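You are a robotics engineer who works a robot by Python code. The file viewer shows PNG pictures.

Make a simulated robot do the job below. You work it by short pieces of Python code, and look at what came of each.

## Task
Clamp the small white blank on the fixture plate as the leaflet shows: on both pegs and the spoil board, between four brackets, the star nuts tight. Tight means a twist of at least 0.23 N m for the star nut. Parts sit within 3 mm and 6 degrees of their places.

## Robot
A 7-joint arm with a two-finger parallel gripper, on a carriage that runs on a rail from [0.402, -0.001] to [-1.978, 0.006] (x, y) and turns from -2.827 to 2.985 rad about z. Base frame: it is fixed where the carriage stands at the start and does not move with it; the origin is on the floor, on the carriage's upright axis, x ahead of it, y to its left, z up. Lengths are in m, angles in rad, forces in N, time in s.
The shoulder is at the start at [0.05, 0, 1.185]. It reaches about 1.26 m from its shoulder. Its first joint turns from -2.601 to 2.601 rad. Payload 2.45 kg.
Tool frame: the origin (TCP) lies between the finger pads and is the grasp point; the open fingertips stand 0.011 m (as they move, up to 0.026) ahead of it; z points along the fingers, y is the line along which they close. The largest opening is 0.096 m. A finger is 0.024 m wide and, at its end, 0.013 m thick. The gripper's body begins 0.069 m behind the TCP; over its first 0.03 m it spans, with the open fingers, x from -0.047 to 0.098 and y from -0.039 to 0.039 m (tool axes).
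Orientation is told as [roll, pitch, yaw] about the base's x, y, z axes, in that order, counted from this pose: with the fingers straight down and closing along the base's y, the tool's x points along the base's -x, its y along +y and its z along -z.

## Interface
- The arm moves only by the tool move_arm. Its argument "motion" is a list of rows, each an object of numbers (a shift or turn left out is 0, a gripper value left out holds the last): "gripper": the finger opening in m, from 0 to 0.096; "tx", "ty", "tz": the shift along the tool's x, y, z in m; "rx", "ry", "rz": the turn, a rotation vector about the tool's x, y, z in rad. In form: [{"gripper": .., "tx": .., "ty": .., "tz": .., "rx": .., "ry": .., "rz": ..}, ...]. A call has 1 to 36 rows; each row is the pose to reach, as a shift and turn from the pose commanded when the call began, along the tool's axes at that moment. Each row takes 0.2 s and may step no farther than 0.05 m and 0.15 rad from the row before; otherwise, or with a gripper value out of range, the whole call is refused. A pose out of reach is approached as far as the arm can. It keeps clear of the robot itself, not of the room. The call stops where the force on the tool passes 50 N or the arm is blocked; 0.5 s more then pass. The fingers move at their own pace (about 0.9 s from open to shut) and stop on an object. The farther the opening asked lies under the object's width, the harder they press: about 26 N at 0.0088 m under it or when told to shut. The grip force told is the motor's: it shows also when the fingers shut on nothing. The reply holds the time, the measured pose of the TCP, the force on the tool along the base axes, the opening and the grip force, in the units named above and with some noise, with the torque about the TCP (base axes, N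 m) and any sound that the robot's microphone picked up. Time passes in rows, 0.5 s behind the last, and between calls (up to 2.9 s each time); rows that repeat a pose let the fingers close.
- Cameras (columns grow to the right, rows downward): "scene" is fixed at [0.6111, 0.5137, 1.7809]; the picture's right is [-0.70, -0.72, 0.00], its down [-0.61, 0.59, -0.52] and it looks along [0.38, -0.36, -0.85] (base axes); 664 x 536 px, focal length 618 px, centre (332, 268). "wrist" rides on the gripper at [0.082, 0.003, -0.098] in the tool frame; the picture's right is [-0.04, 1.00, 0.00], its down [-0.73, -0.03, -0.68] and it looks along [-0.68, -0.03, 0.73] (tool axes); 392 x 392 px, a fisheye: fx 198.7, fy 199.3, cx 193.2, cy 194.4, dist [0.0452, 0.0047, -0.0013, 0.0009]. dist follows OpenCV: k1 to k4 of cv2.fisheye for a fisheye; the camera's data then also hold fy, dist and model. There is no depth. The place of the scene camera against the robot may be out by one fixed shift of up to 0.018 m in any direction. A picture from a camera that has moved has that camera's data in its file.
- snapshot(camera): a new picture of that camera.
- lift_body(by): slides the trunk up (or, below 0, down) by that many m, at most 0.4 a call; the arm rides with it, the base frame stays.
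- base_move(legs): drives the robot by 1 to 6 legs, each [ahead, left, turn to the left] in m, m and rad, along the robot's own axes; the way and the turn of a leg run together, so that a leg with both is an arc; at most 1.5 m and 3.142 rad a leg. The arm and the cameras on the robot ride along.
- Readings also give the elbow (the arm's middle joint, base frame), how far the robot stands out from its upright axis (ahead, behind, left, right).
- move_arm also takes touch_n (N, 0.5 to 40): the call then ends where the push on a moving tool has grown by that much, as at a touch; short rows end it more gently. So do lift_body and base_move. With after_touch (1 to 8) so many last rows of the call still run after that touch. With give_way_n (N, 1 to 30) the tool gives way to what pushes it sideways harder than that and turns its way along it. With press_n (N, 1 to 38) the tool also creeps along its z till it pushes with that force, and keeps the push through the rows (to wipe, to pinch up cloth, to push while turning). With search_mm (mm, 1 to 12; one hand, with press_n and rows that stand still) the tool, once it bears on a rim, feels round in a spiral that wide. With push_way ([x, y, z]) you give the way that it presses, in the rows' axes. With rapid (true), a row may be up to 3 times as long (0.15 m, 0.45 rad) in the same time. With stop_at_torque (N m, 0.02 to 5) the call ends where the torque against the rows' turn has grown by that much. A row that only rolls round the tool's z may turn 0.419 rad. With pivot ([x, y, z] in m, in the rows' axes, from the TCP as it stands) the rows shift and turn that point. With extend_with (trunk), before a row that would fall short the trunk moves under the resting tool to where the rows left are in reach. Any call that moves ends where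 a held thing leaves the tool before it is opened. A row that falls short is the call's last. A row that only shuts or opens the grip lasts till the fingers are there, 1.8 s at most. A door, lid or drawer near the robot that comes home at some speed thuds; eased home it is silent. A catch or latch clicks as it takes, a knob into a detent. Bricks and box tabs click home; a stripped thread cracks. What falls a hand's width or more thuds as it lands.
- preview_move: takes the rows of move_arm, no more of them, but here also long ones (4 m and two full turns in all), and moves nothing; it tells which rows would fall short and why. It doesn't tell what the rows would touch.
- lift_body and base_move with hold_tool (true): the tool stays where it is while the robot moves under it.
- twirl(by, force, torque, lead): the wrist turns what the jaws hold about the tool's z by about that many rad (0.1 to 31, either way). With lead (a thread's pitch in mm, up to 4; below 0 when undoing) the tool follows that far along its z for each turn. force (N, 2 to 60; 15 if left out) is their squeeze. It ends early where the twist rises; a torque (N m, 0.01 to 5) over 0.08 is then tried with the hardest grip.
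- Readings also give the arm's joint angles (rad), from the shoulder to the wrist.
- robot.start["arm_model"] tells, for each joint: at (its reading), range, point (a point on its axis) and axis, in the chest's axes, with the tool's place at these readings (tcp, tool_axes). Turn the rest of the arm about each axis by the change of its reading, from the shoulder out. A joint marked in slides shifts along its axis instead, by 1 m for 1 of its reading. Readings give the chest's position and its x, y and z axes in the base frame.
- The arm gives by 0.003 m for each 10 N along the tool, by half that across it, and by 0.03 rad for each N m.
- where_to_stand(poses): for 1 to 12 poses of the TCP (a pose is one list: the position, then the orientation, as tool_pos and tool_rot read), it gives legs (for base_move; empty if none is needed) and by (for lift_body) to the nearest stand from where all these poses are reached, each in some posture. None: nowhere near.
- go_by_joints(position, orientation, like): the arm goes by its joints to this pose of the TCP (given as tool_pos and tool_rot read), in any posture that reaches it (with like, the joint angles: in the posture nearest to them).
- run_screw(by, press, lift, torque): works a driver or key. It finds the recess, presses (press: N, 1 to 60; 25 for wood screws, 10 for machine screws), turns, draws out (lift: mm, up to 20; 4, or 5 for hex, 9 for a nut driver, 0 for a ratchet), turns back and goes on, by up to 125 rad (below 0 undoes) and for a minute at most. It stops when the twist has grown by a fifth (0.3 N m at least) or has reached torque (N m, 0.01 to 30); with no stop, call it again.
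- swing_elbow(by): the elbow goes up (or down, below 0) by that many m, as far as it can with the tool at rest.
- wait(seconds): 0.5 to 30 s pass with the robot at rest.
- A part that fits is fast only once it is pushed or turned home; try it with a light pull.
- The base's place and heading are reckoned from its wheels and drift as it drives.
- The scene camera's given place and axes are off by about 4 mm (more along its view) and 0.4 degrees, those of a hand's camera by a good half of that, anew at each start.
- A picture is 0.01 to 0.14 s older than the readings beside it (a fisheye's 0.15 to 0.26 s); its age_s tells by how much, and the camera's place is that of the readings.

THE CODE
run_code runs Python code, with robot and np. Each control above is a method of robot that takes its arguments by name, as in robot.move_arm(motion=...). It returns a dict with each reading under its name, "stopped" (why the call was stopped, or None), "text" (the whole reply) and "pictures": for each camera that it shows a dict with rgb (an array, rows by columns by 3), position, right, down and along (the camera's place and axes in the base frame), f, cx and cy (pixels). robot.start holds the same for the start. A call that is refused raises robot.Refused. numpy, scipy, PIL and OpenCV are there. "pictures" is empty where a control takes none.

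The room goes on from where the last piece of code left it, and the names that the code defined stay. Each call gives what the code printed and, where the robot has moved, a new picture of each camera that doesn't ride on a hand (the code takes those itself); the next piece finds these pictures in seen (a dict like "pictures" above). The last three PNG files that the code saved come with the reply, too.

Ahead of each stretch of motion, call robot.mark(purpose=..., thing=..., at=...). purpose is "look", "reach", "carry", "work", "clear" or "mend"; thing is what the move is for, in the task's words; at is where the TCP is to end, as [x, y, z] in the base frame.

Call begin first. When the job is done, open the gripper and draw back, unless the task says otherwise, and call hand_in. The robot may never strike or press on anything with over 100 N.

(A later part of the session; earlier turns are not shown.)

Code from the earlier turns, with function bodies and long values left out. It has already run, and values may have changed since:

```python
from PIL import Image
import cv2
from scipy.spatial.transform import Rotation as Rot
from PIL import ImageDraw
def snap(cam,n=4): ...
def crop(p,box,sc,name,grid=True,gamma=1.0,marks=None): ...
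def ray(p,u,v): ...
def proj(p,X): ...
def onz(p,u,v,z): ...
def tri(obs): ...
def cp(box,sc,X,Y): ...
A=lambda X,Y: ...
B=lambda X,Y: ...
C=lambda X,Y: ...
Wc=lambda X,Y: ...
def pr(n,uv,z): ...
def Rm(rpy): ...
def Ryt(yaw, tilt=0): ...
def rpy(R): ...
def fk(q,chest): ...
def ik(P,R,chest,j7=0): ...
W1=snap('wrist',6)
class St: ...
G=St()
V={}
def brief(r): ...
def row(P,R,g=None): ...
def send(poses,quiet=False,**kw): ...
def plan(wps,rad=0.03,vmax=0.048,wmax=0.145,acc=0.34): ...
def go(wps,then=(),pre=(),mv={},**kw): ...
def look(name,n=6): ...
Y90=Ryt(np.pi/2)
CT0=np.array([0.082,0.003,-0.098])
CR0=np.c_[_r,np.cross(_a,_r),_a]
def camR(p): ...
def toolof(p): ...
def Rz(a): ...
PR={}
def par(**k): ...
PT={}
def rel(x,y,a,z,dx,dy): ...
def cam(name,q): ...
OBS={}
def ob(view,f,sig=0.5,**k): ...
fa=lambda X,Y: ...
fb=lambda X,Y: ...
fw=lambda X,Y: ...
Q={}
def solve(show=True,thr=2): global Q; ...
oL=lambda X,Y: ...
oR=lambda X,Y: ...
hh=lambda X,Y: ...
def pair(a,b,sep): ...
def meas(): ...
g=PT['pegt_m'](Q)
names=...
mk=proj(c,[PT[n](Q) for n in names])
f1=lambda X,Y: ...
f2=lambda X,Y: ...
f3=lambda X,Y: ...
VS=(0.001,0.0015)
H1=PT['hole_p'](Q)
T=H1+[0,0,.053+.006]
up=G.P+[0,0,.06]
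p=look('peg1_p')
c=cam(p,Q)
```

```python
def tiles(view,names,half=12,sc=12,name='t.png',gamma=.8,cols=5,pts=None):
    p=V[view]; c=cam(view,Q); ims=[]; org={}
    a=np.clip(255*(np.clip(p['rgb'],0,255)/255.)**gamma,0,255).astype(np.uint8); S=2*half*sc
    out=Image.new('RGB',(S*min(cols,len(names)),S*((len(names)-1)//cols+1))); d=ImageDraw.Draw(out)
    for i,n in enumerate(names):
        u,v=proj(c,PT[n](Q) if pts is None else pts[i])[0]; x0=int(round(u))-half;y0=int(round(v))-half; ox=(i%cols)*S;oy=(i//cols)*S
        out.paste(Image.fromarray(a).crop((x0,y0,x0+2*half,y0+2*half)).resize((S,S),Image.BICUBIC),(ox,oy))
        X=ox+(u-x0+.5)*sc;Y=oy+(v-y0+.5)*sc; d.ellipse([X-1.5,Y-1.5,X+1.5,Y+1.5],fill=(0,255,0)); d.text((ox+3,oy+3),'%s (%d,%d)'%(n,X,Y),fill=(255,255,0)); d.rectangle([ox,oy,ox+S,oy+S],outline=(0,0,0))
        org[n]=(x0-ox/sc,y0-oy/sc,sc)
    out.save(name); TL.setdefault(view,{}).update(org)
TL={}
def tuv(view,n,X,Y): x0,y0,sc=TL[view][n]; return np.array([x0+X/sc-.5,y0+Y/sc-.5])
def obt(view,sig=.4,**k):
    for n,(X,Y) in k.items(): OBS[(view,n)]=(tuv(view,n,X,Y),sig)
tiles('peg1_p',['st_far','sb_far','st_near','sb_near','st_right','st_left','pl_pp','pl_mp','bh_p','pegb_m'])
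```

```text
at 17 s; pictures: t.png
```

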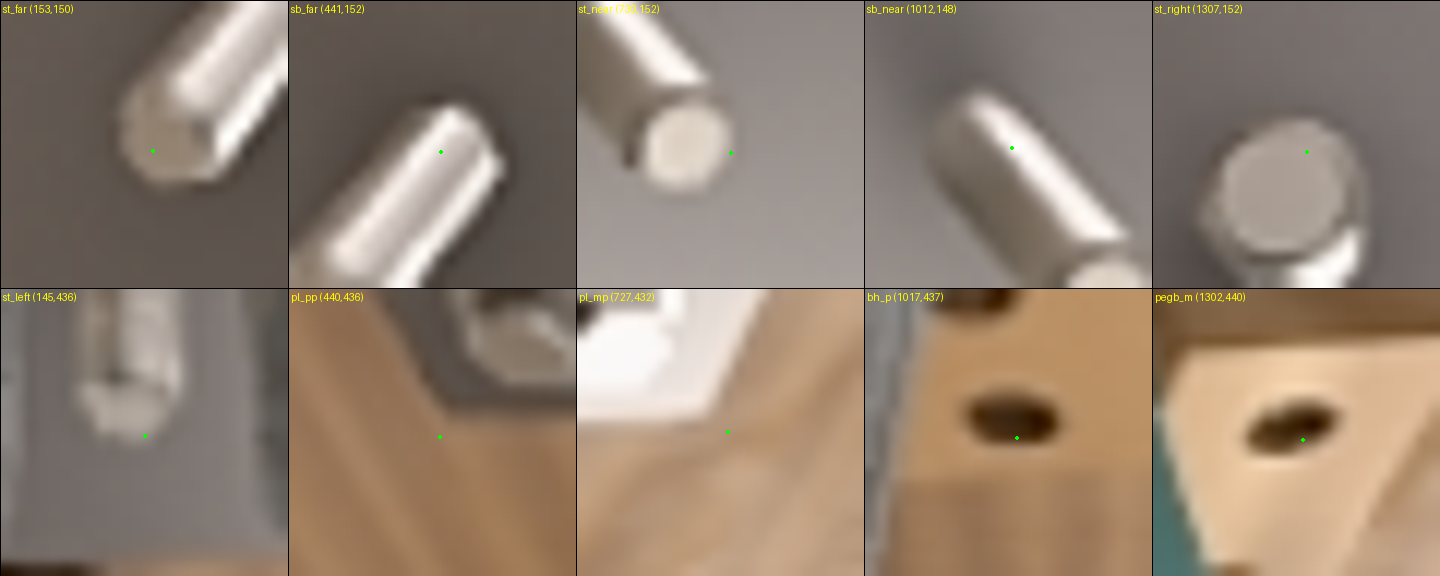

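```python
obt('peg1_p',.3,st_far=(160,139),st_near=(687,146),st_right=(1283,191),st_left=(130,414),pl_pp=(447,415),pl_mp=(708,417),bh_p=(1013,419),pegb_m=(1291,428))
obt('peg1_p',.8,sb_far=(452,150),sb_near=(973,140))
f1=lambda X,Y:cp((155,95),12,X,Y)
ob('peg1_p',f1,.2,hole_m=(437,150)); ob('peg1_p',f1,.3,hole_p=(452,541))
solve()
def tcam():
    c=dict(W1); M=Rot.from_rotvec([Q['ma'],Q['mb'],Q['mc']]).as_matrix()@CR0
    c['position']=CT0+[Q['mx'],Q['my'],Q['mz']]; c['right'],c['down'],c['along']=M.T; c['cx']=W1['cx']+Q['du'];c['cy']=W1['cy']+Q['dv']; return c
def intool(view,X): c=cam(view,Q); return c['TR'].T@(np.array(X)-c['TP'])
print('hole in tool',intool('peg1_p',PT['hole_p'](Q)),'pegtop at grasp',intool('peg1_g',PT['pegt_m'](Q)),intool('peg1_g',PT['pegb_m'](Q)))
c=cam('peg1_p',Q); print(c['TP'],rpy(c['TR']),G.P,PT['hole_p'](Q))
tc=tcam()
for z in(.009,.010,.011): print('top',onz(tc,*f1(471,984),z))
for z in(.048,.05,.052,.054): print('bottom near edge',onz(tc,*f1(486,563),z))
```

```text
rms 0.474806923152593
sx 0.0123±0.0027; sy 0.0090±0.0023; sz 0.0007±0.0026; sa 0.0056±0.0020; sb -0.0003±0.0025; sc -0.0049±0.0018; mx -0.0005±0.0006; my -0.0003±0.0002; mz 0.0029±0.0015; ma 0.0026±0.0018; mb -0.0026±0.0025; mc -0.0018±0.0018; du 0.1570±0.4401; dv -0.2687±0.4360; px 1.0018±0.0007; py 0.0973±0.0008; pa -0.0044±0.0019; pz 0.8696±0.0018; ph 0.1298±0.0004; hs 0.0149±0.0001; sr 0.0795±0.0003; sh 0.0244±0.0004; tz 0.8504±0.0018; bx 1.0334±0.0008; by 0.2847±0.0010; ba 0.0994±0.0039; bw 0.0289±0.0001; bt 0.0083±0.0006; kx 1.0285±0.0009; ky 0.4327±0.0013; ka -0.7326±0.0045; kw 0.0290±0.0001; kh 0.1296±0.0007; hx 0.8933±0.0007; hy 0.3383±0.0010; ha -0.0086±0.0032; hw 0.0200±0.0001; hl 0.0451±0.0002; hh 0.0147±0.0007; hp 0.0241±0.0002; gh 0.0429±0.0007; fa 0.0113±0.0003; ft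 0.0237±0.0014; fl -0.0196±0.0014; fa2 0.0112±0.0002; d1 0.0004±0.0003; d2 0.0019±0.0003; d3 0.0128±0.0003; fx 0.0134±0.0006; fz -0.0242±0.0015; fd 0.0148±0.0002; rl 0.0496±0.0006; rf 0.0178±0.0005; rw 0.0248±0.0003; rt 0.0038±0.0008; rh 0.0540±0.0011; nh 0.0198±0.0016; rAx 0.8670±0.0010; rAy -0.2216±0.0011; rAa -1.2197±0.0110; rBx 0.8753±0.0009; rBy -0.1043±0.0010; rBa 0.3027±0.0122; rCx 1.0132±0.0010; rCy -0.2051±0.0012; rCa 0.0189±0.0150; rDx 1.0474±0.0010; rDy -0.0878±0.0011; rDa -0.9419±0.0120; n1x 1.1326±0.0013; n1y -0.0508±0.0014; n2x 1.1961±0.0016; n2y -0.1007±0.0017; n3x 1.2178±0.0018; n3y -0.2274±0.0020; n4x 1.1125±0.0016; n4y -0.2955±0.0021
hole in tool [ 0.0011 -0.0018  0.0606] pegtop at grasp [-0.0005  0.0015  0.0106] [-0.0003  0.0014  0.0388]
[1.0002 0.1128 0.9302] [ 0.0033 -0.008   1.5738] [1.0011 0.1119 0.9299] [1.0019 0.1122 0.8696]
top [ 0.0007 -0.0004  0.009 ]
top [-0.0001 -0.0004  0.01  ]
top [-0.0008 -0.0005  0.011 ]
bottom near edge [0.0061 0.0008 0.048 ]
bottom near edge [0.005  0.0007 0.05  ]
bottom near edge [0.004  0.0007 0.052 ]
bottom near edge [0.0029 0.0007 0.054 ]
at 17 s; pictures: none, as the robot has not moved
```

```python
def sync(view): c=cam(view,Q); G.P=c['TP'].copy(); G.R=c['TR'].copy()
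sync('peg1_p')
tip=np.array([-.0007,.0003,.0525])
T=PT['hole_p'](Q)+[0,0,.002]-Y90@tip
r=go([(T,Y90)],vmax=.015); meas()
p=look('peg1_q'); tiles('peg1_q',['st_far','st_near','st_right','st_left','pl_pp','pl_mp','hole_m','hole_p'],cols=4)
```

```text
clock: 17.7 | tool_pos: [1.0037, 0.1108, 0.9217] | tool_rot: [0.002, 0.008, 1.565] | contact_force: [-0.3, -0.6, -1.0] | moment: [-0.02, 0.02, 0.02] | width: 0.0119 | gripper_force: 25.9 | joint angles: [-1.098, 1.508, 0.127, 0.134, -0.007, -1.51, -1.351] | joints allow a turn about the tool's z of: [4.363, -1.571] | stopped: None
   meas-cmd mm [ 1.5381 -0.6875 -2.4024] rot [-0.008   0.002  -0.0058]
  cam [ 0.9 -0.9 -2.3 -7.3  3.  -7.5] tool [ 1.5 -0.7 -2.4 -8.   2.  -5.8] fk [ 0.2  1.  -2.  -7.3  0.4 -6.1]
cam in tool [ 0.0823  0.0037 -0.098 ] [-0.0419  0.9992 -0.0007] [-0.6791 -0.028   0.7336]
at 18 s; pictures: scene, t.png
```

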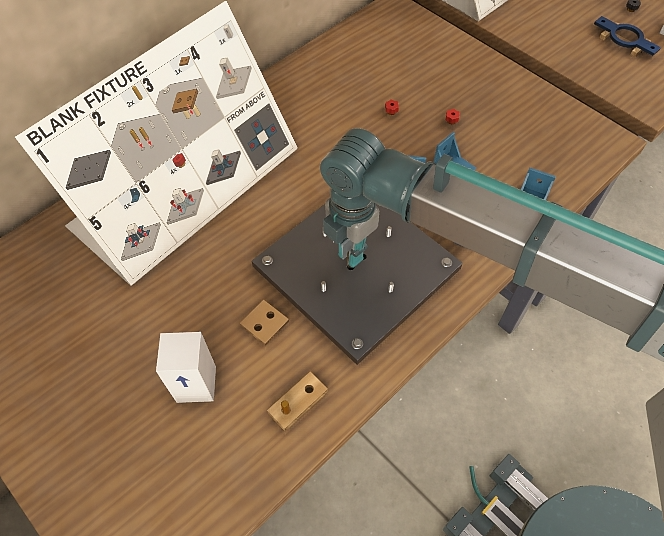

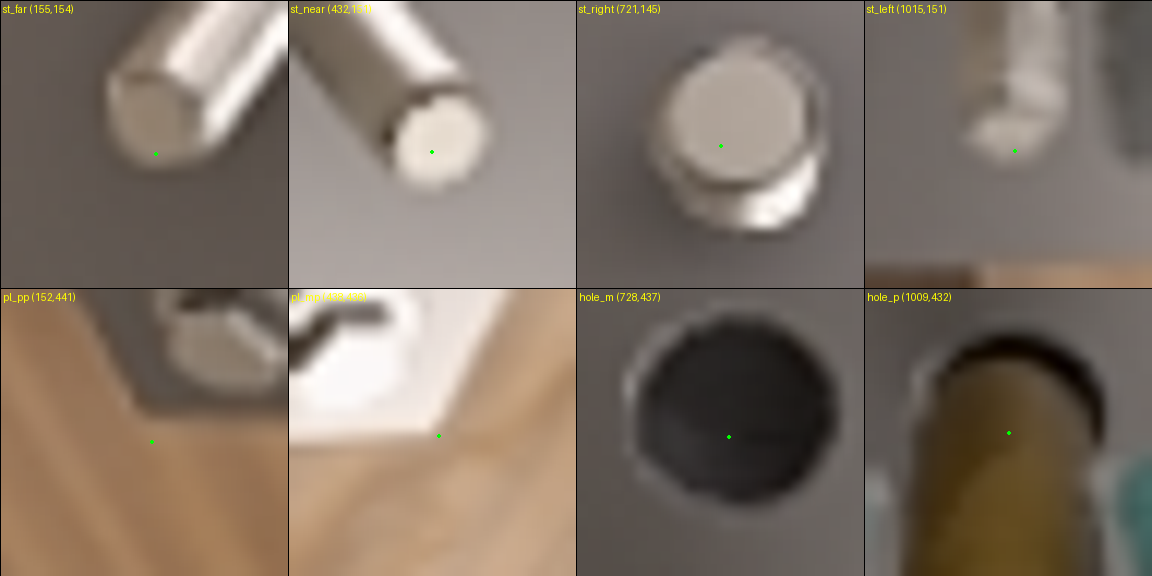

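```python
obt('peg1_q',.3,st_far=(149,122),st_near=(441,141),st_right=(738,118),st_left=(1010,135),pl_pp=(146,417),pl_mp=(434,432),hole_m=(737,410))
robot.mark(purpose='work',thing='first peg',at=(PT['hole_p'](Q)+[0,0,.035]).tolist())
r=send([(G.P,G.R)]*8,press_n=16,search_mm=3)
p=look('peg1_i'); crop(p,(130,90,260,230),7,'a.png',gamma=.7)
```

```text
clock: 22.6 | tool_pos: [1.0029, 0.1121, 0.9033] | tool_rot: [0.014, -0.009, 1.563] | contact_force: [-1.5, -1.3, 2.4] | mean force: [-0.85, 0.44, 5.9] | moment: [-0.07, 0.04, 0.01] | width: 0.0119 | gripper_force: 25.5 | joint angles: [-1.093, 1.482, 0.129, 0.136, 0.01, -1.494, -1.356] | joints allow a turn about the tool's z of: [4.363, -1.571] | the tool went since the first touch: [-0.0006, 0.0014, -0.0167] | stopped in row 8: it sank and bears again, or is held from two sides; the commanded pose is now the measured one | stopped: stopped in row 8: it sank and bears again, or is held from two sides; the commanded pose is now the measured one
   meas-cmd mm [0. 0. 0.] rot [0. 0. 0.]
cam in tool [ 0.0829  0.0039 -0.099 ] [-0.0389  0.9992 -0.0008] [-0.6778 -0.0259  0.7348]
at 23 s; pictures: scene, a.png
```

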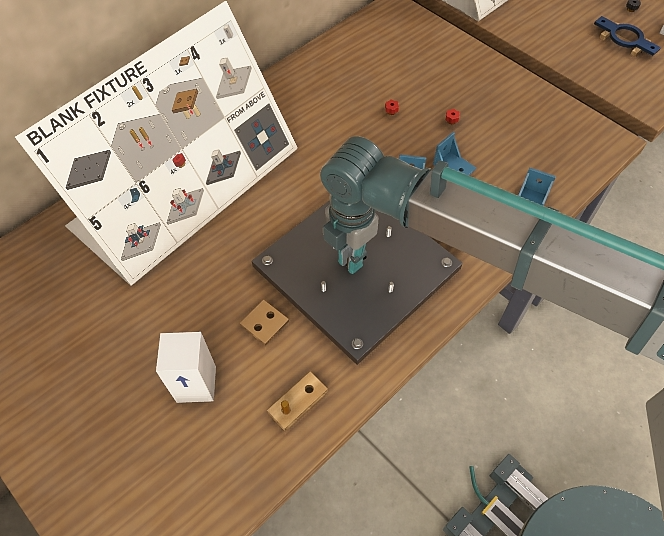

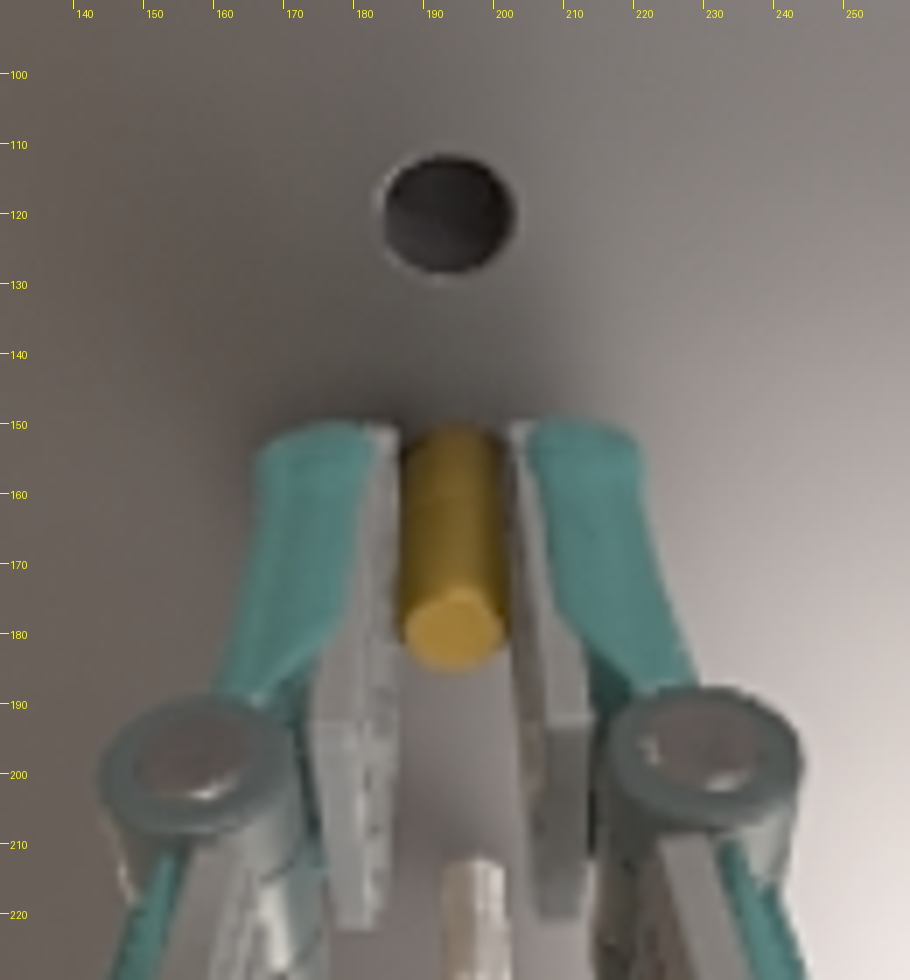

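```python
tiles('peg1_i',['st_far','st_near','st_right','st_left','pl_pp','pl_mp','hole_m','bh_p'],cols=4)
ims=[]
for v in('peg1_p','peg1_q','peg1_i'):
    u,w_=proj(cam(v,Q),PT['hole_m'](Q))[0].round().astype(int)
    a=V[v]['rgb'][w_-13:w_+13,u-13:u+13].mean(2); lo=a[9:17,9:17].mean()
    ims.append(cv2.resize(np.clip((a-lo+12)*10,0,255),None,fx=14,fy=14,interpolation=cv2.INTER_CUBIC))
Image.fromarray(np.clip(np.hstack(ims),0,255).astype(np.uint8)).save('a.png')
```

```text
at 23 s; pictures: t.png, a.png
```

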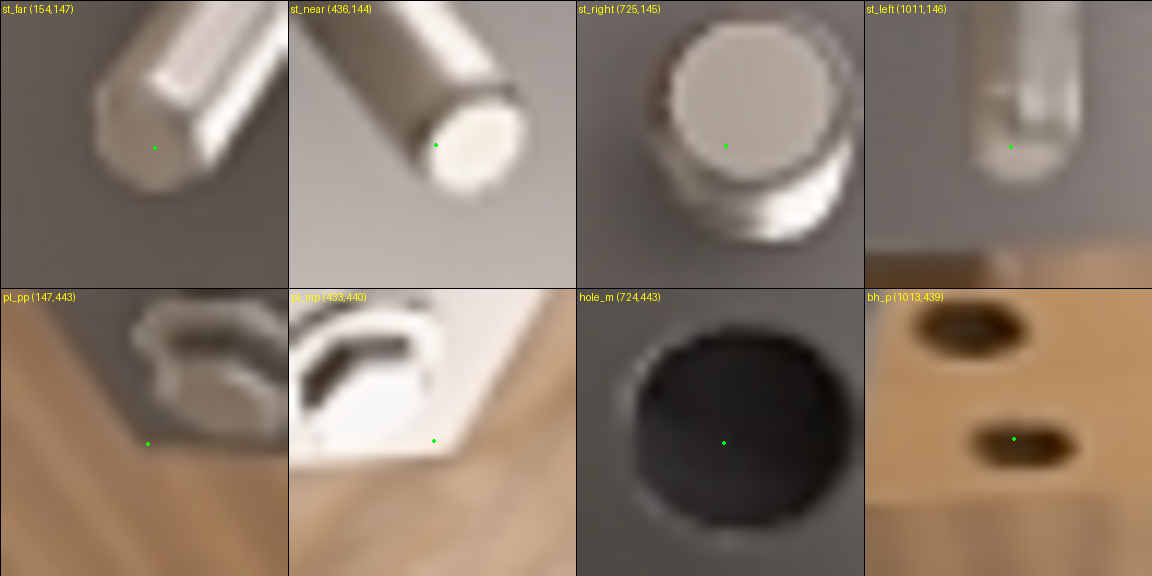

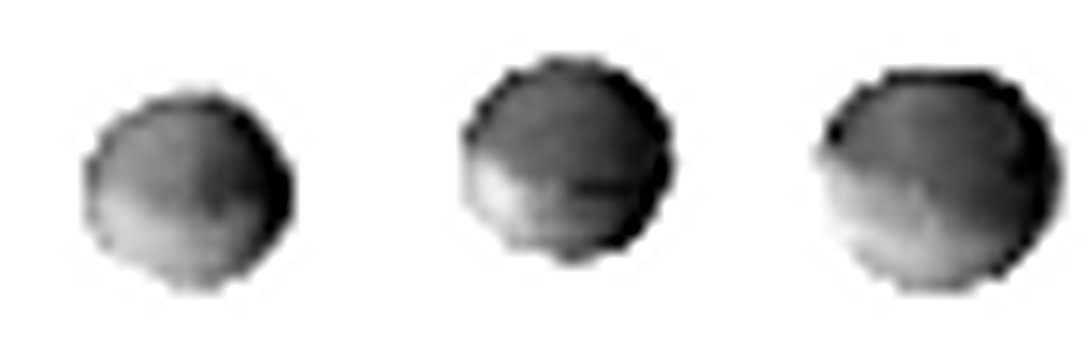

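```python
obt('peg1_i',.3,st_far=(144,143),st_near=(475,146),st_right=(753,99),st_left=(1020,162),pl_pp=(142,451),pl_mp=(453,455),hole_m=(742,427),bh_p=(1023,446))
solve(show=['px','py','pz','pa','t','h','g','b','k','m','s'])
c=cam('peg1_i',Q); f1=lambda X,Y:cp((130,90),7,X,Y)
def along_v(c,uv,X):
    o,d=ray(c,*uv); t=(X[:2]-o[:2])@d[:2]/(d[:2]@d[:2]); return o+t*d
print(along_v(c,f1(453,631),PT['hole_p'](Q))-PT['hole_p'](Q), c['TP'], intool('peg1_i',PT['hole_p'](Q)), intool('peg1_q',PT['hole_p'](Q)))
for v in('peg1_h','peg1_g','peg1_p','peg1_q','peg1_i'):
    c=cam(v,Q); p=V[v]; print(v,'cam',((toolof(p)[0]-c['TP'])*1e3).round(1),'tool',((p['P']-c['TP'])*1e3).round(1),'cmd',((p['Pc']-c['TP'])*1e3).round(1))
```

```text
rms 0.5029477292190511
sx 0.0122±0.0026; sy 0.0092±0.0023; sz 0.0011±0.0026; sa 0.0053±0.0019; sb -0.0006±0.0025; sc -0.0063±0.0018; mx -0.0004±0.0005; my -0.0001±0.0002; mz 0.0028±0.0015; ma 0.0037±0.0016; mb -0.0024±0.0023; mc -0.0012±0.0018; px 1.0015±0.0005; py 0.0964±0.0007; pa -0.0074±0.0017; pz 0.8699±0.0017; hs 0.0150±0.0001; sr 0.0796±0.0003; sh 0.0246±0.0003; tz 0.8507±0.0018; bx 1.0335±0.0006; by 0.2839±0.0009; ba 0.0985±0.0039; bw 0.0289±0.0001; bt 0.0083±0.0006; kx 1.0288±0.0008; ky 0.4320±0.0012; ka -0.7338±0.0045; kw 0.0290±0.0001; kh 0.1295±0.0007; hx 0.8934±0.0006; hy 0.3377±0.0010; ha -0.0096±0.0031; hw 0.0200±0.0001; hl 0.0452±0.0002; hh 0.0145±0.0007; hp 0.0241±0.0002; gh 0.0427±0.0007
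[ 0.0008 -0.      0.0266] [1.0024 0.1118 0.9026] [0.0006 0.0003 0.0326] [-0.0006  0.0012  0.0528]
peg1_h cam [-0.8  0.   0.7] tool [ 0.6  0.8 -0.4] cmd [ 0.1 -1.7 -2.3]
peg1_g cam [0.4 0.1 0.7] tool [0.2 0.4 1.5] cmd [-2.5  0.5  1. ]
peg1_p cam [ 0.9  1.7 -2.7] tool [ 0.4 -0.1 -1.8] cmd [ 1.2 -0.1 -0.8]
peg1_q cam [ 0.1 -0.6 -0.9] tool [ 0.8 -0.3 -1. ] cmd [-0.7  0.4  1.4]
peg1_i cam [-0.7 -0.7  1.7] tool [0.5 0.3 0.7] cmd [0.5 0.3 0.7]
at 23 s; pictures: none, as the robot has not moved
```

```python
sync('peg1_i')
g=PT['pegt_p'](Q); T=np.array([g[0],g[1],g[2]-0.014+0.024]); print(T)
robot.mark(purpose='clear',thing='first peg',at=(G.P+[0,0,.05]).tolist())
send([(G.P,G.R,.028)],quiet=True)
robot.mark(purpose='reach',thing='second peg',at=T.tolist())
r=go([(G.P+[0,0,.05],Y90),(T+[0,0,.05],Y90),(T,Y90)],rad=.025,vmax=.042,acc=.2); meas()
p=look('peg2_g'); c=cam(p,Q)
crop(p,(130,90,260,230),7,'a.png',gamma=.7,marks=proj(tcam(),[[0,0,z] for z in(.01,.02,.03,.04)]))
print(onz(tcam(),194,176.5,.01))
```

```text
[0.8936 0.3619 0.9034]
clock: 26.9 | tool_pos: [0.896, 0.3628, 0.9033] | tool_rot: [0.001, -0.003, 1.571] | contact_force: [-0.2, -0.6, 0.1] | moment: [0.01, 0.01, 0.02] | width: 0.0276 | gripper_force: 0.0 | joint angles: [-1.477, 1.48, 0.127, 0.134, 0.003, -1.477, -0.983] | joints allow a turn about the tool's z of: [3.84, -1.92] | stopped: None
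   meas-cmd mm [ 2.3728  0.941  -0.0735] rot [0.003  0.001  0.0002]
  cam [ 2.6  0.2 -1.4  5.1 -0.5  1.9] tool [ 2.4  0.9 -0.1  3.   1.   0.2] fk [ 1.4  1.5 -1.3  4.2 -0.9  4.2]
cam in tool [ 0.0829  0.0028 -0.0965] [-0.0385  0.9993  0.0017] [-0.6802 -0.0275  0.7326]
[-0.     -0.0003  0.01  ]
at 27 s; pictures: scene, a.png
```

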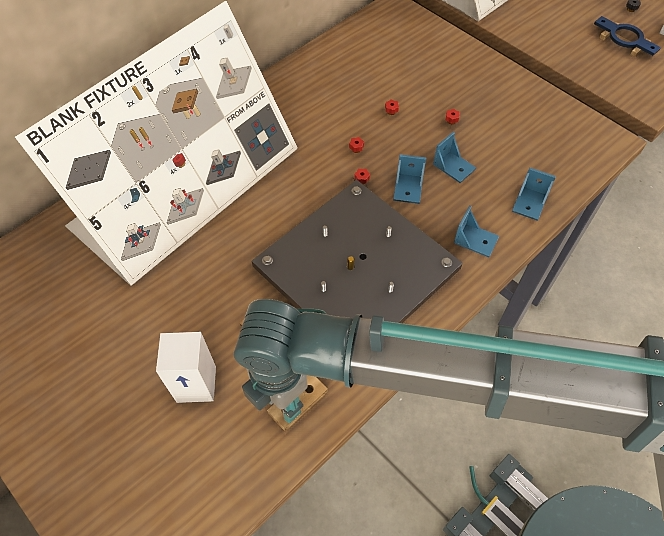

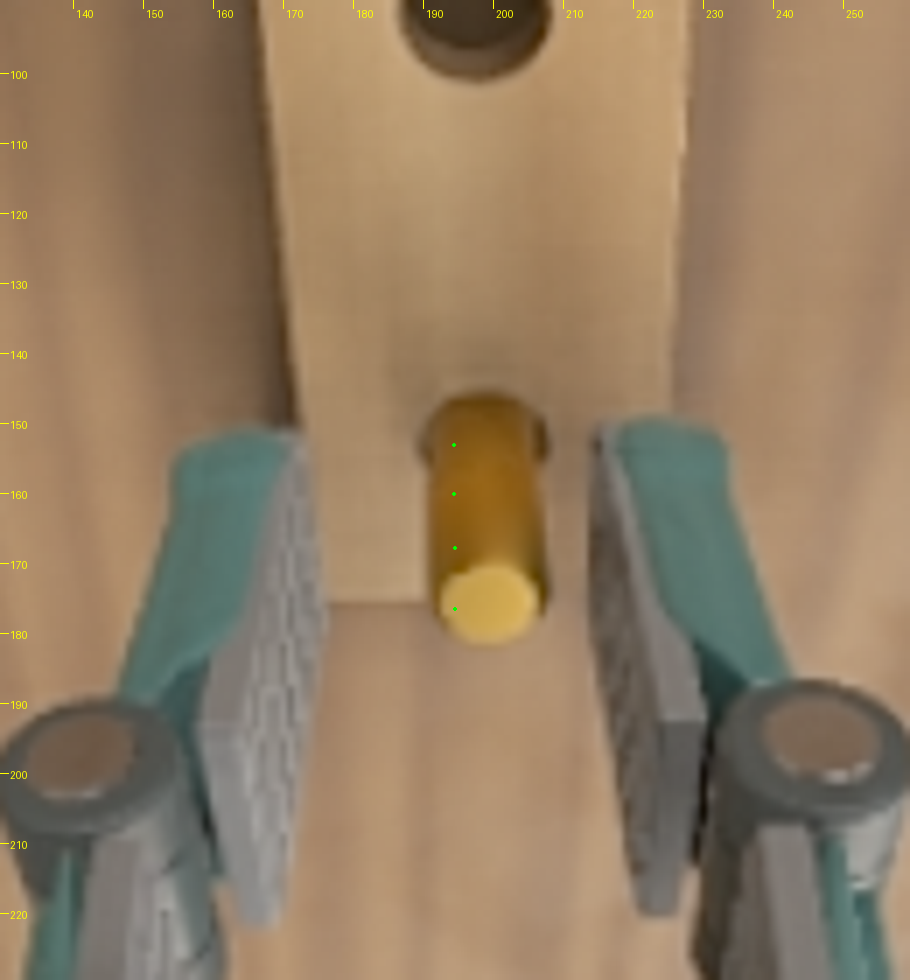

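```python
T=G.P+[-.003,0,0]
r=send([(T,Y90,.02),(T,Y90,.02),(T,Y90,0.0)][::2]); meas()
H2=PT['hole_m'](Q); T=H2+[0,0,.0525+.005]
robot.mark(purpose='carry',thing='second peg',at=(H2+[0,0,.035]).tolist())
assert r['width']>.009
up=G.P+[0,0,.064]
r=go([(up,Y90),([T[0],T[1],up[2]],Y90),(T,Y90)],rad=.025,vmax=.04,acc=.2)
meas()
p=look('peg2_p'); crop(p,(155,115,235,215),10,'a.png',gamma=.7,marks=proj(tcam(),[[0,0,z] for z in(.01,.02,.03,.04,.05,.0575)]))
tiles('peg2_p',['st_far','st_near','st_right','st_left','pl_pp','pl_mp','hole_m','bh_p'],cols=4)
```

```text
clock: 27.5 | tool_pos: [0.8916, 0.3619, 0.903] | tool_rot: [-0.001, -0.005, 1.571] | contact_force: [-0.3, 0.8, 0.4] | moment: [-0.02, 0.02, 0.02] | width: 0.012 | gripper_force: 26.1 | joint angles: [-1.478, 1.48, 0.126, 0.133, 0.003, -1.477, -0.979] | joints allow a turn about the tool's z of: [3.84, -1.92] | stopped: None
   meas-cmd mm [ 0.9728  0.041  -0.3735] rot [ 0.005  -0.001   0.0002]
  cam [ 1.6  0.6 -1.6  4.  -1.6  1.9] tool [ 1.   0.  -0.4  5.  -1.   0.2] fk [ 2.3  1.  -1.2  4.2 -0.9  1.2]
clock: 30.8 | tool_pos: [1.0015, 0.081, 0.927] | tool_rot: [0.001, -0.003, 1.571] | contact_force: [-0.5, -0.5, 0.1] | moment: [0.02, 0.05, -0.01] | width: 0.012 | gripper_force: 26.6 | joint angles: [-1.054, 1.513, 0.124, 0.131, 0.003, -1.511, -1.403] | joints allow a turn about the tool's z of: [4.363, -1.571] | stopped: None
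   meas-cmd mm [ 0.0954 -0.4601 -0.4144] rot [0.003  0.001  0.0002]
  cam [-1.   1.2 -0.3  5.3  0.2  3.1] tool [ 0.1 -0.5 -0.4  3.   1.   0.2] fk [ 1.6  1.3 -1.4  3.2 -1.5  1.3]
cam in tool [ 0.0806  0.0039 -0.0979] [-0.0373  0.9993  0.001 ] [-0.6803 -0.0261  0.7324]
at 31 s; pictures: scene, a.png, t.png
```

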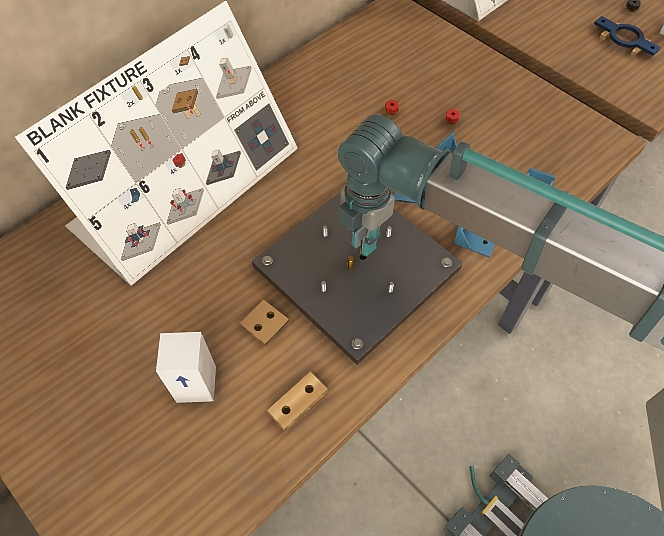

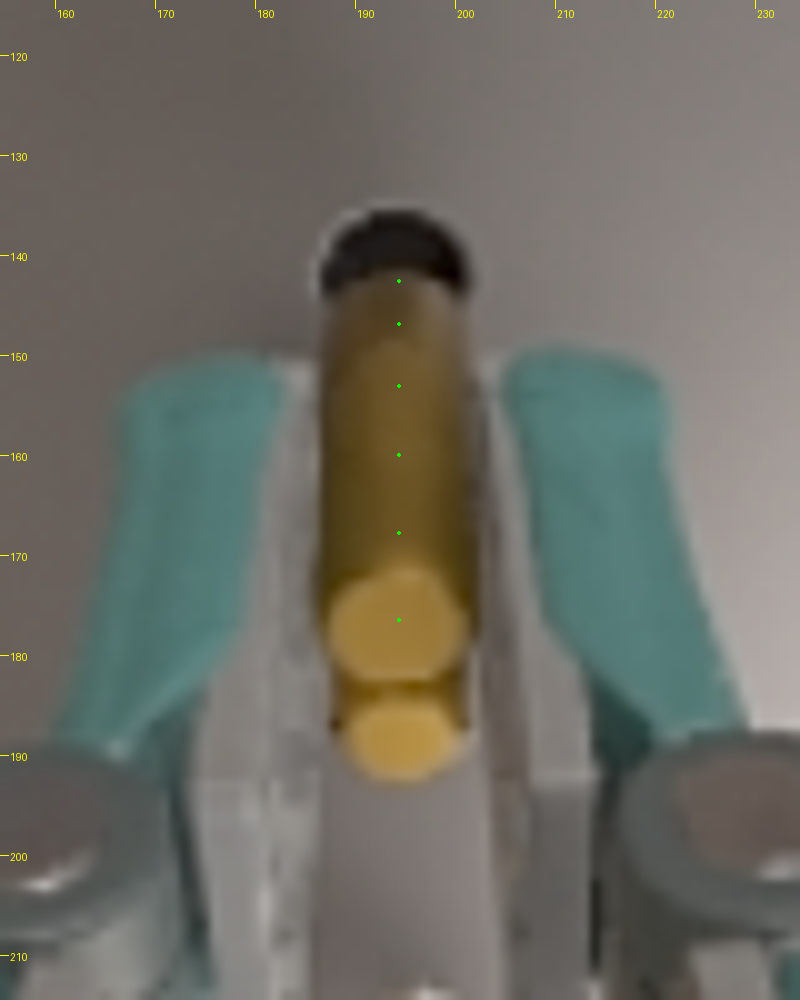

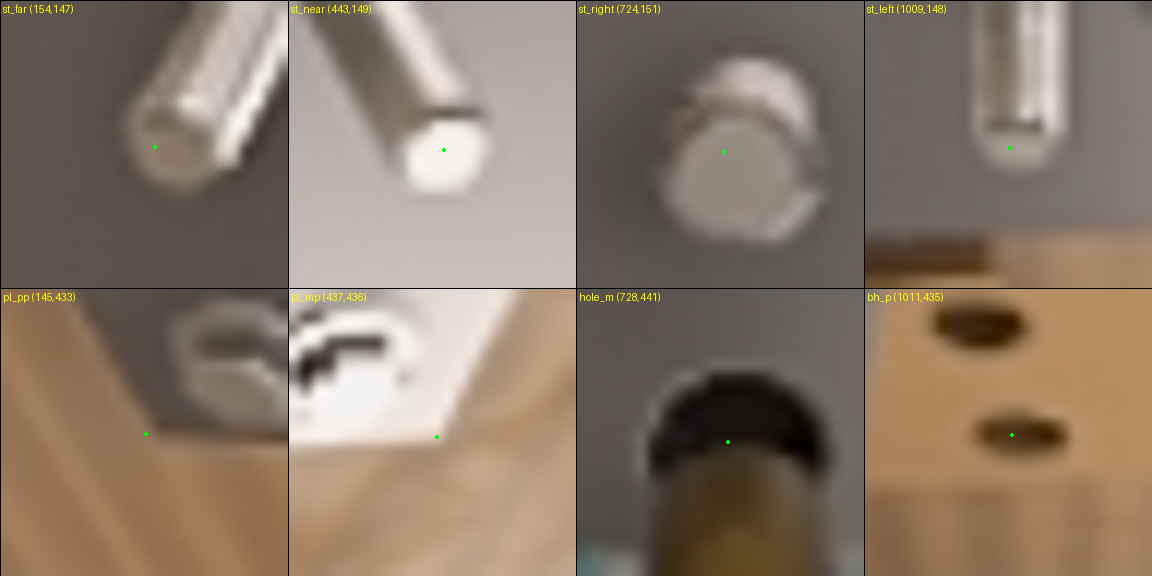

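```python
obt('peg2_p',.3,st_far=(171,156),st_near=(446,156),st_right=(731,177),st_left=(1018,151),pl_pp=(157,436),pl_mp=(439,440),bh_p=(1021,436))
obt('peg2_p',.5,hole_m=(737,447))
robot.mark(purpose='work',thing='second peg',at=(PT['hole_m'](Q)+[0,0,.035]).tolist())
r=send([(G.P,G.R)]*8,press_n=14,search_mm=3)
p=look('peg2_i'); crop(p,(130,90,260,230),7,'a.png',gamma=.7)
tiles('peg2_i',['st_far','st_near','st_right','st_left','pl_pp','pl_mp','bh_m','bh_p'],cols=4)
```

```text
clock: 41.4 | tool_pos: [1.0035, 0.083, 0.9036] | tool_rot: [0.018, 0.0, 1.572] | contact_force: [-4.8, -0.2, 2.3] | mean force: [0.2, 0.76, 5.86] | moment: [-0.01, 0.18, 0.03] | width: 0.012 | gripper_force: 26.1 | joint angles: [-1.056, 1.48, 0.127, 0.134, 0.002, -1.499, -1.401] | joints allow a turn about the tool's z of: [4.363, -1.571] | the tool went since the first touch: [0.0018, 0.0006, -0.001] | stopped in row 8: it sank and bears again, or is held from two sides; the commanded pose is now the measured one | stopped: stopped in row 8: it sank and bears again, or is held from two sides; the commanded pose is now the measured one
   meas-cmd mm [0. 0. 0.] rot [0. 0. 0.]
cam in tool [ 0.082   0.004  -0.0979] [-0.0396  0.9992  0.0003] [-0.6784 -0.027   0.7343]
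at 41 s; pictures: scene, a.png, t.png
```

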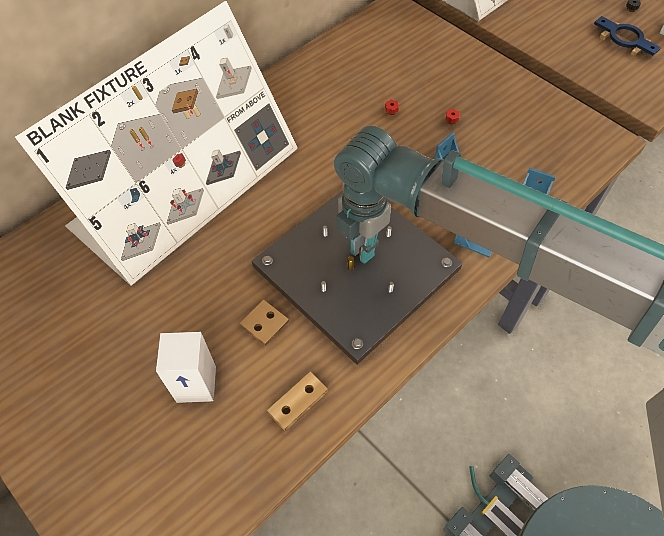

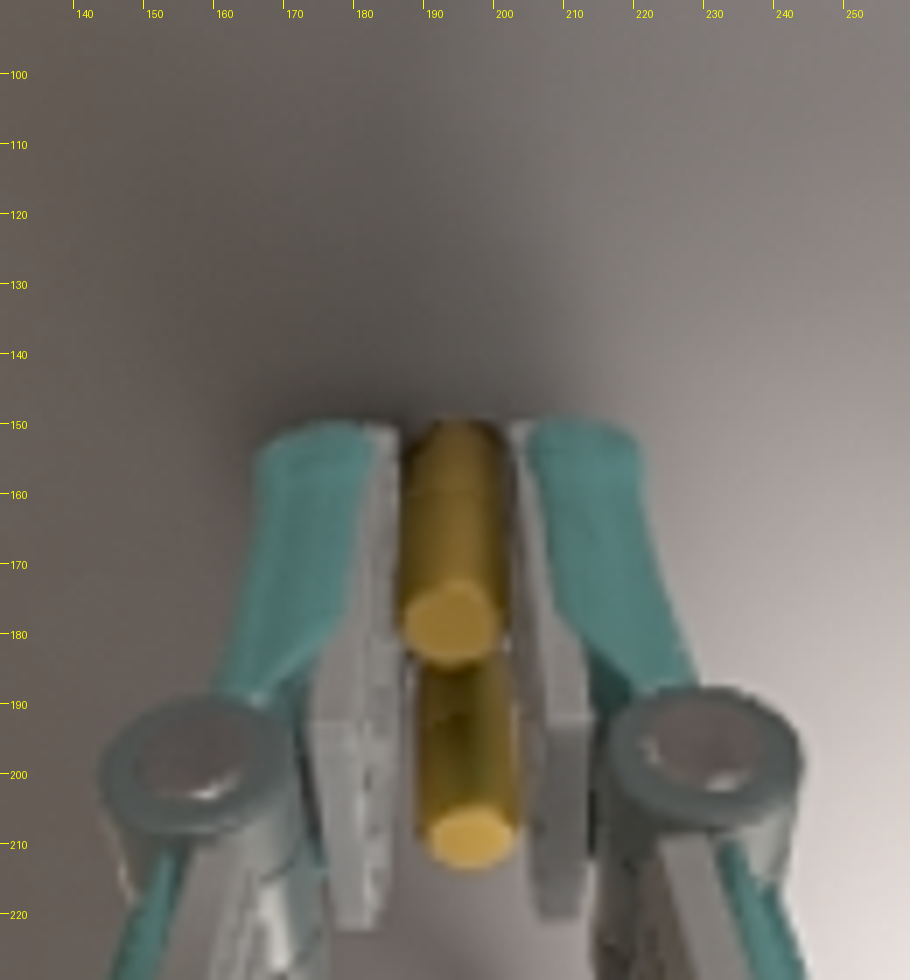

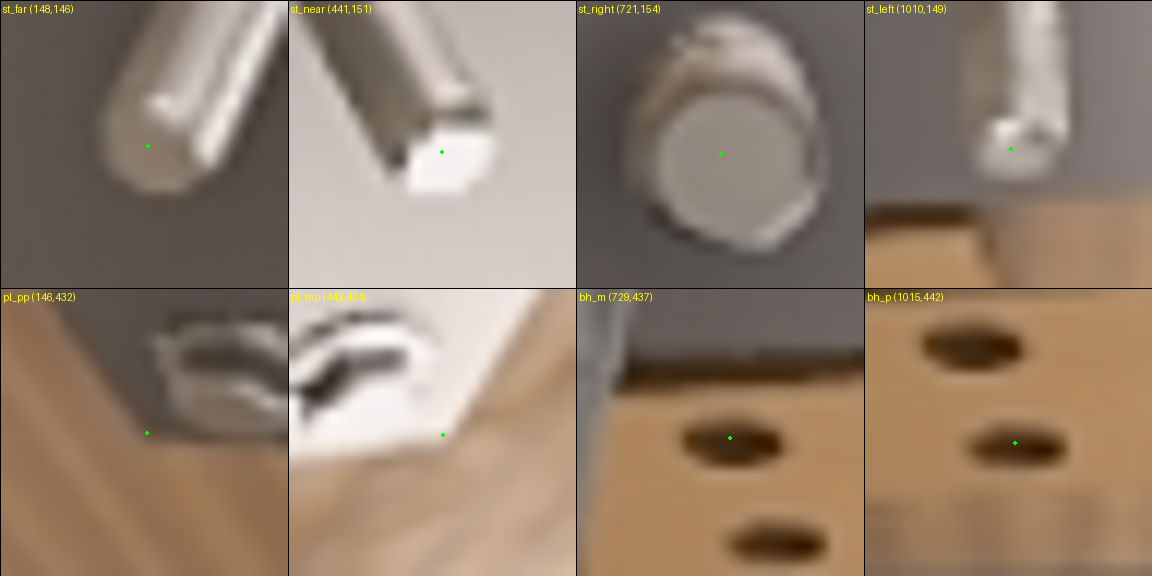

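```python
obt('peg2_i',.3,st_far=(150,160),st_near=(450,160),st_right=(731,165),st_left=(1014,160),pl_pp=(147,440),pl_mp=(446,441),bh_m=(732,443),bh_p=(1017,449))
solve(show=['px','py','pz','pa','t','b'])
c=cam('peg2_i',Q); f1=lambda X,Y:cp((130,90),7,X,Y)
print(along_v(c,f1(450,622),PT['hole_m'](Q))-PT['hole_m'](Q),along_v(c,f1(470,838),PT['hole_p'](Q))-PT['hole_p'](Q),c['TP'],rpy(c['TR']))
sync('peg2_i')
def tipz(w): return .026-(.049-np.sqrt(.049**2-((w-.025)/2)**2))
RB=Ryt(np.pi/2+Q['ba']); T=np.array([Q['bx'],Q['by'],Q['tz']+.002+tipz(.058)])
robot.mark(purpose='clear',thing='second peg',at=(G.P+[0,0,.045]).tolist())
send([(G.P,G.R,.03)],quiet=True)
robot.mark(purpose='reach',thing='spoil board',at=T.tolist())
r=go([(G.P+[0,0,.045],Y90,.04),([T[0],T[1],G.P[2]+.04],RB,.076),(T+[0,0,.005],RB,.076)],rad=.022,vmax=.04,acc=.2); meas()
p=look('bd_g'); crop(p,(0,0,392,392),3,'w.png')
tiles('bd_g',['bd_pm','bd_mm','bd_mp','bd_pp','bh_m','bh_p','kb_mm','pegb_m','pegb_p','pl_pp'])
```

```text
rms 0.49298789665862797
px 1.0014±0.0004; py 0.0966±0.0007; pa -0.0070±0.0016; pz 0.8702±0.0016; tz 0.8509±0.0017; bx 1.0332±0.0005; by 0.2839±0.0009; ba 0.0988±0.0038; bw 0.0288±0.0001; bt 0.0084±0.0006
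[ 0.0017 -0.      0.0265] [ 0.0004 -0.      0.026 ] [1.0027 0.083  0.9028] [0.0186 0.0002 1.573 ]
clock: 45.5 | tool_pos: [1.0358, 0.2854, 0.8816] | tool_rot: [-0.002, -0.001, 1.671] | contact_force: [-0.1, 0.3, 0.1] | moment: [0.0, 0.03, 0.02] | width: 0.0762 | gripper_force: 0.0 | joint angles: [-1.3, 1.464, 0.171, 0.178, -0.002, -1.463, -1.255] | joints allow a turn about the tool's z of: [4.189, -1.745] | stopped: None
   meas-cmd mm [2.605  1.4994 0.5867] rot [ 0.0012 -0.0019  0.0014]
  cam [ 1.9  0.1  0.6 -1.8 -0.9 -0.5] tool [ 2.6  1.5  0.6  1.2 -1.9  1.4] fk [ 2.3  2.1  0.2 -1.4 -1.8  0.9]
cam in tool [ 0.083   0.0038 -0.0983] [-0.0422  0.9991 -0.0009] [-0.6764 -0.0279  0.736 ]
at 45 s; pictures: scene, w.png, t.png
```

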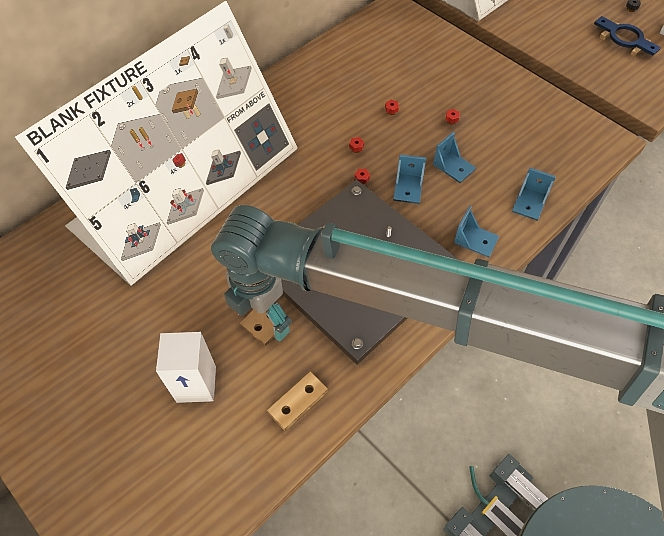

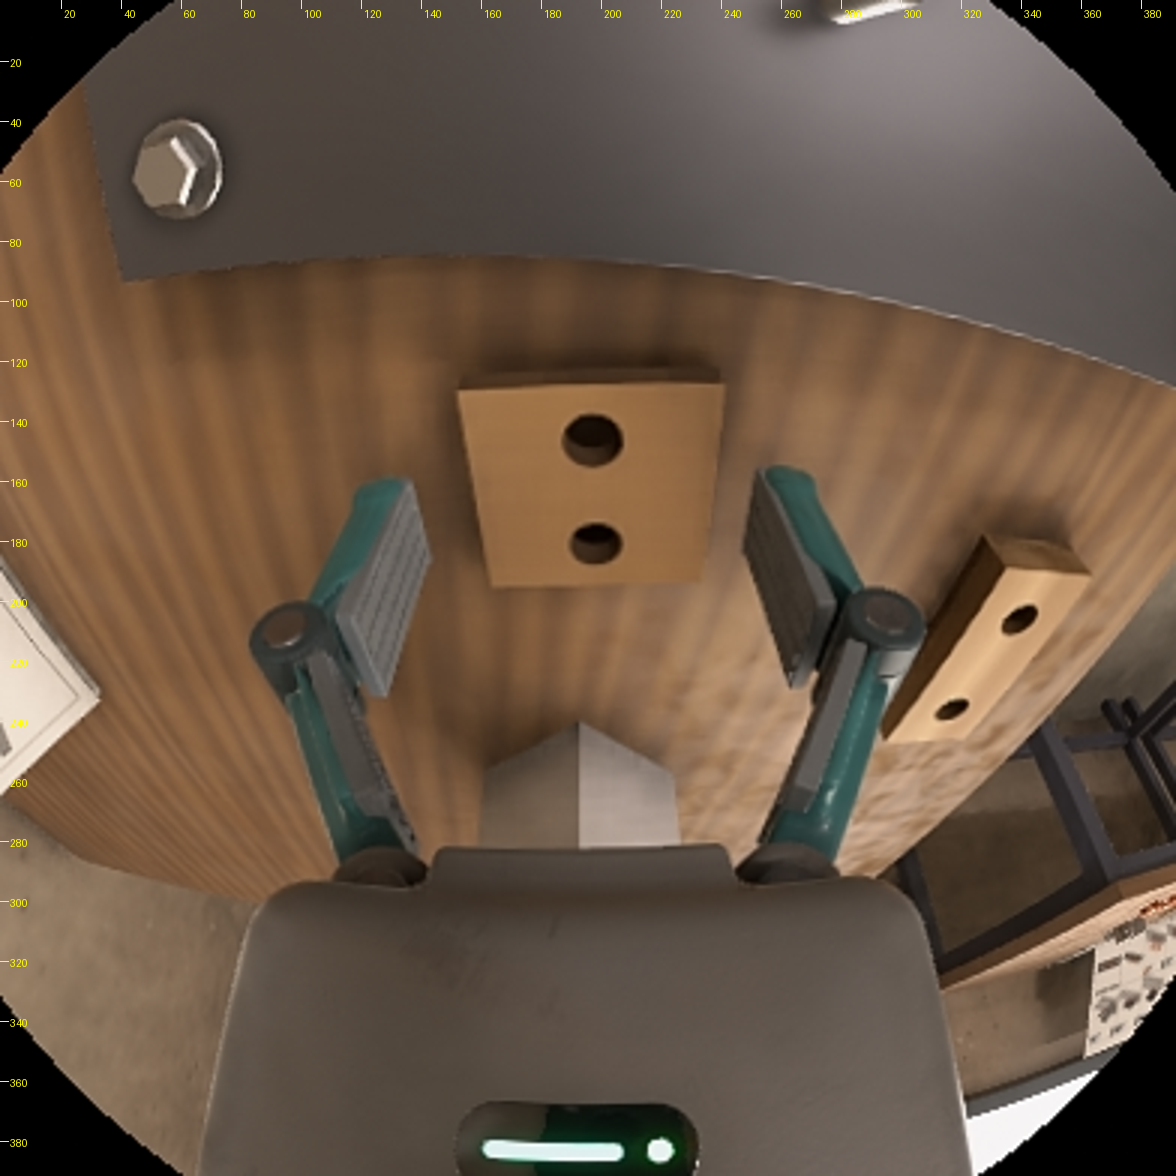

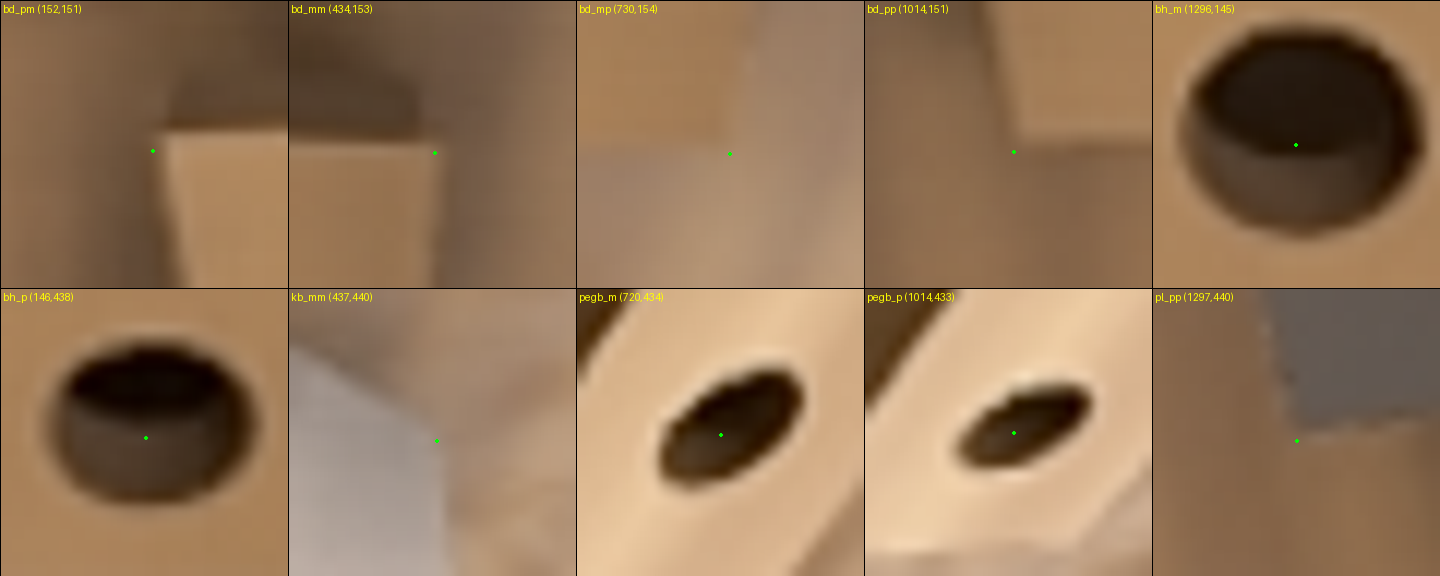

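```python
obt('bd_g',.3,bd_pm=(163,133),bd_mm=(443,143),bd_mp=(733,143),bd_pp=(1020,140),bh_m=(1302,132),bh_p=(152,425),pegb_m=(731,429),pegb_p=(1024,426))
obt('bd_g',.6,pl_pp=(1298,432),kb_mm=(440,432))
ob('bd_g',fw,.5,kb_pm=(579,720))
PT['bdb_mm']=lambda q:PT['bd_mm'](q)-[0,0,q['bt']];PT['bdb_pm']=lambda q:PT['bd_pm'](q)-[0,0,q['bt']]
OBS[('bd_g','bdb_mm')]=(tuv('bd_g','bd_mm',418,82),.6);OBS[('bd_g','bdb_pm')]=(tuv('bd_g','bd_pm',180,77),.6)
solve(show=['px','py','pz','pa','t','b'])
c=cam('bd_g',Q); B0=np.array([Q['bx'],Q['by'],Q['tz']]); d=intool('bd_g',B0); print(d,c['TP'],rpy(c['TR']),np.pi/2+Q['ba'])
dv=B0+[0,0,.002+tipz(.058)]-c['TP']; print(dv)
assert np.linalg.norm(dv)<.009
T=G.P+dv
r=send([(G.P+dv*.6,G.R,.072),(T,G.R,.066),(T,G.R,.048)]); meas()
p=look('bd_h'); crop(p,(120,110,270,240),8,'a.png',gamma=.8)
```

```text
rms 0.4970531490591924
px 1.0013±0.0004; py 0.0965±0.0006; pa -0.0069±0.0015; pz 0.8702±0.0016; tz 0.8508±0.0017; bx 1.0331±0.0005; by 0.2837±0.0008; ba 0.0961±0.0027; bw 0.0288±0.0001; bt 0.0085±0.0004; bd_g_0 0.0002±0.0005; bd_g_1 0.0006±0.0005; bd_g_2 0.0002±0.0005; bd_g_3 0.0006±0.0014; bd_g_4 -0.0002±0.0014; bd_g_5 -0.0003±0.0012
[0.0006 0.0024 0.0311] [1.0354 0.2846 0.8819] [-0.001   0.0013  1.6687] 1.66694571909282
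[-0.0023 -0.0009 -0.0059]
clock: 46.6 | tool_pos: [1.0343, 0.2825, 0.8741] | tool_rot: [-0.002, -0.001, 1.671] | contact_force: [1.2, 0.0, 0.1] | moment: [0.01, 0.01, -0.03] | width: 0.0579 | gripper_force: 24.1 | joint angles: [-1.299, 1.454, 0.171, 0.176, -0.002, -1.452, -1.255] | joints allow a turn about the tool's z of: [4.189, -1.745] | stopped: None
   meas-cmd mm [ 3.3713 -0.5141 -0.9671] rot [ 0.0012 -0.0019  0.0014]
  cam [ 3.3 -0.9 -2.4 -0.9 -2.   0.8] tool [ 3.4 -0.5 -1.   1.2 -1.9  1.4] fk [ 2.4  1.1 -1.7 -0.9 -2.7 -0.1]
cam in tool [ 0.0822  0.0032 -0.0967] [-0.0408  0.9992  0.0002] [-0.677  -0.0279  0.7354]
at 47 s; pictures: scene, a.png
```

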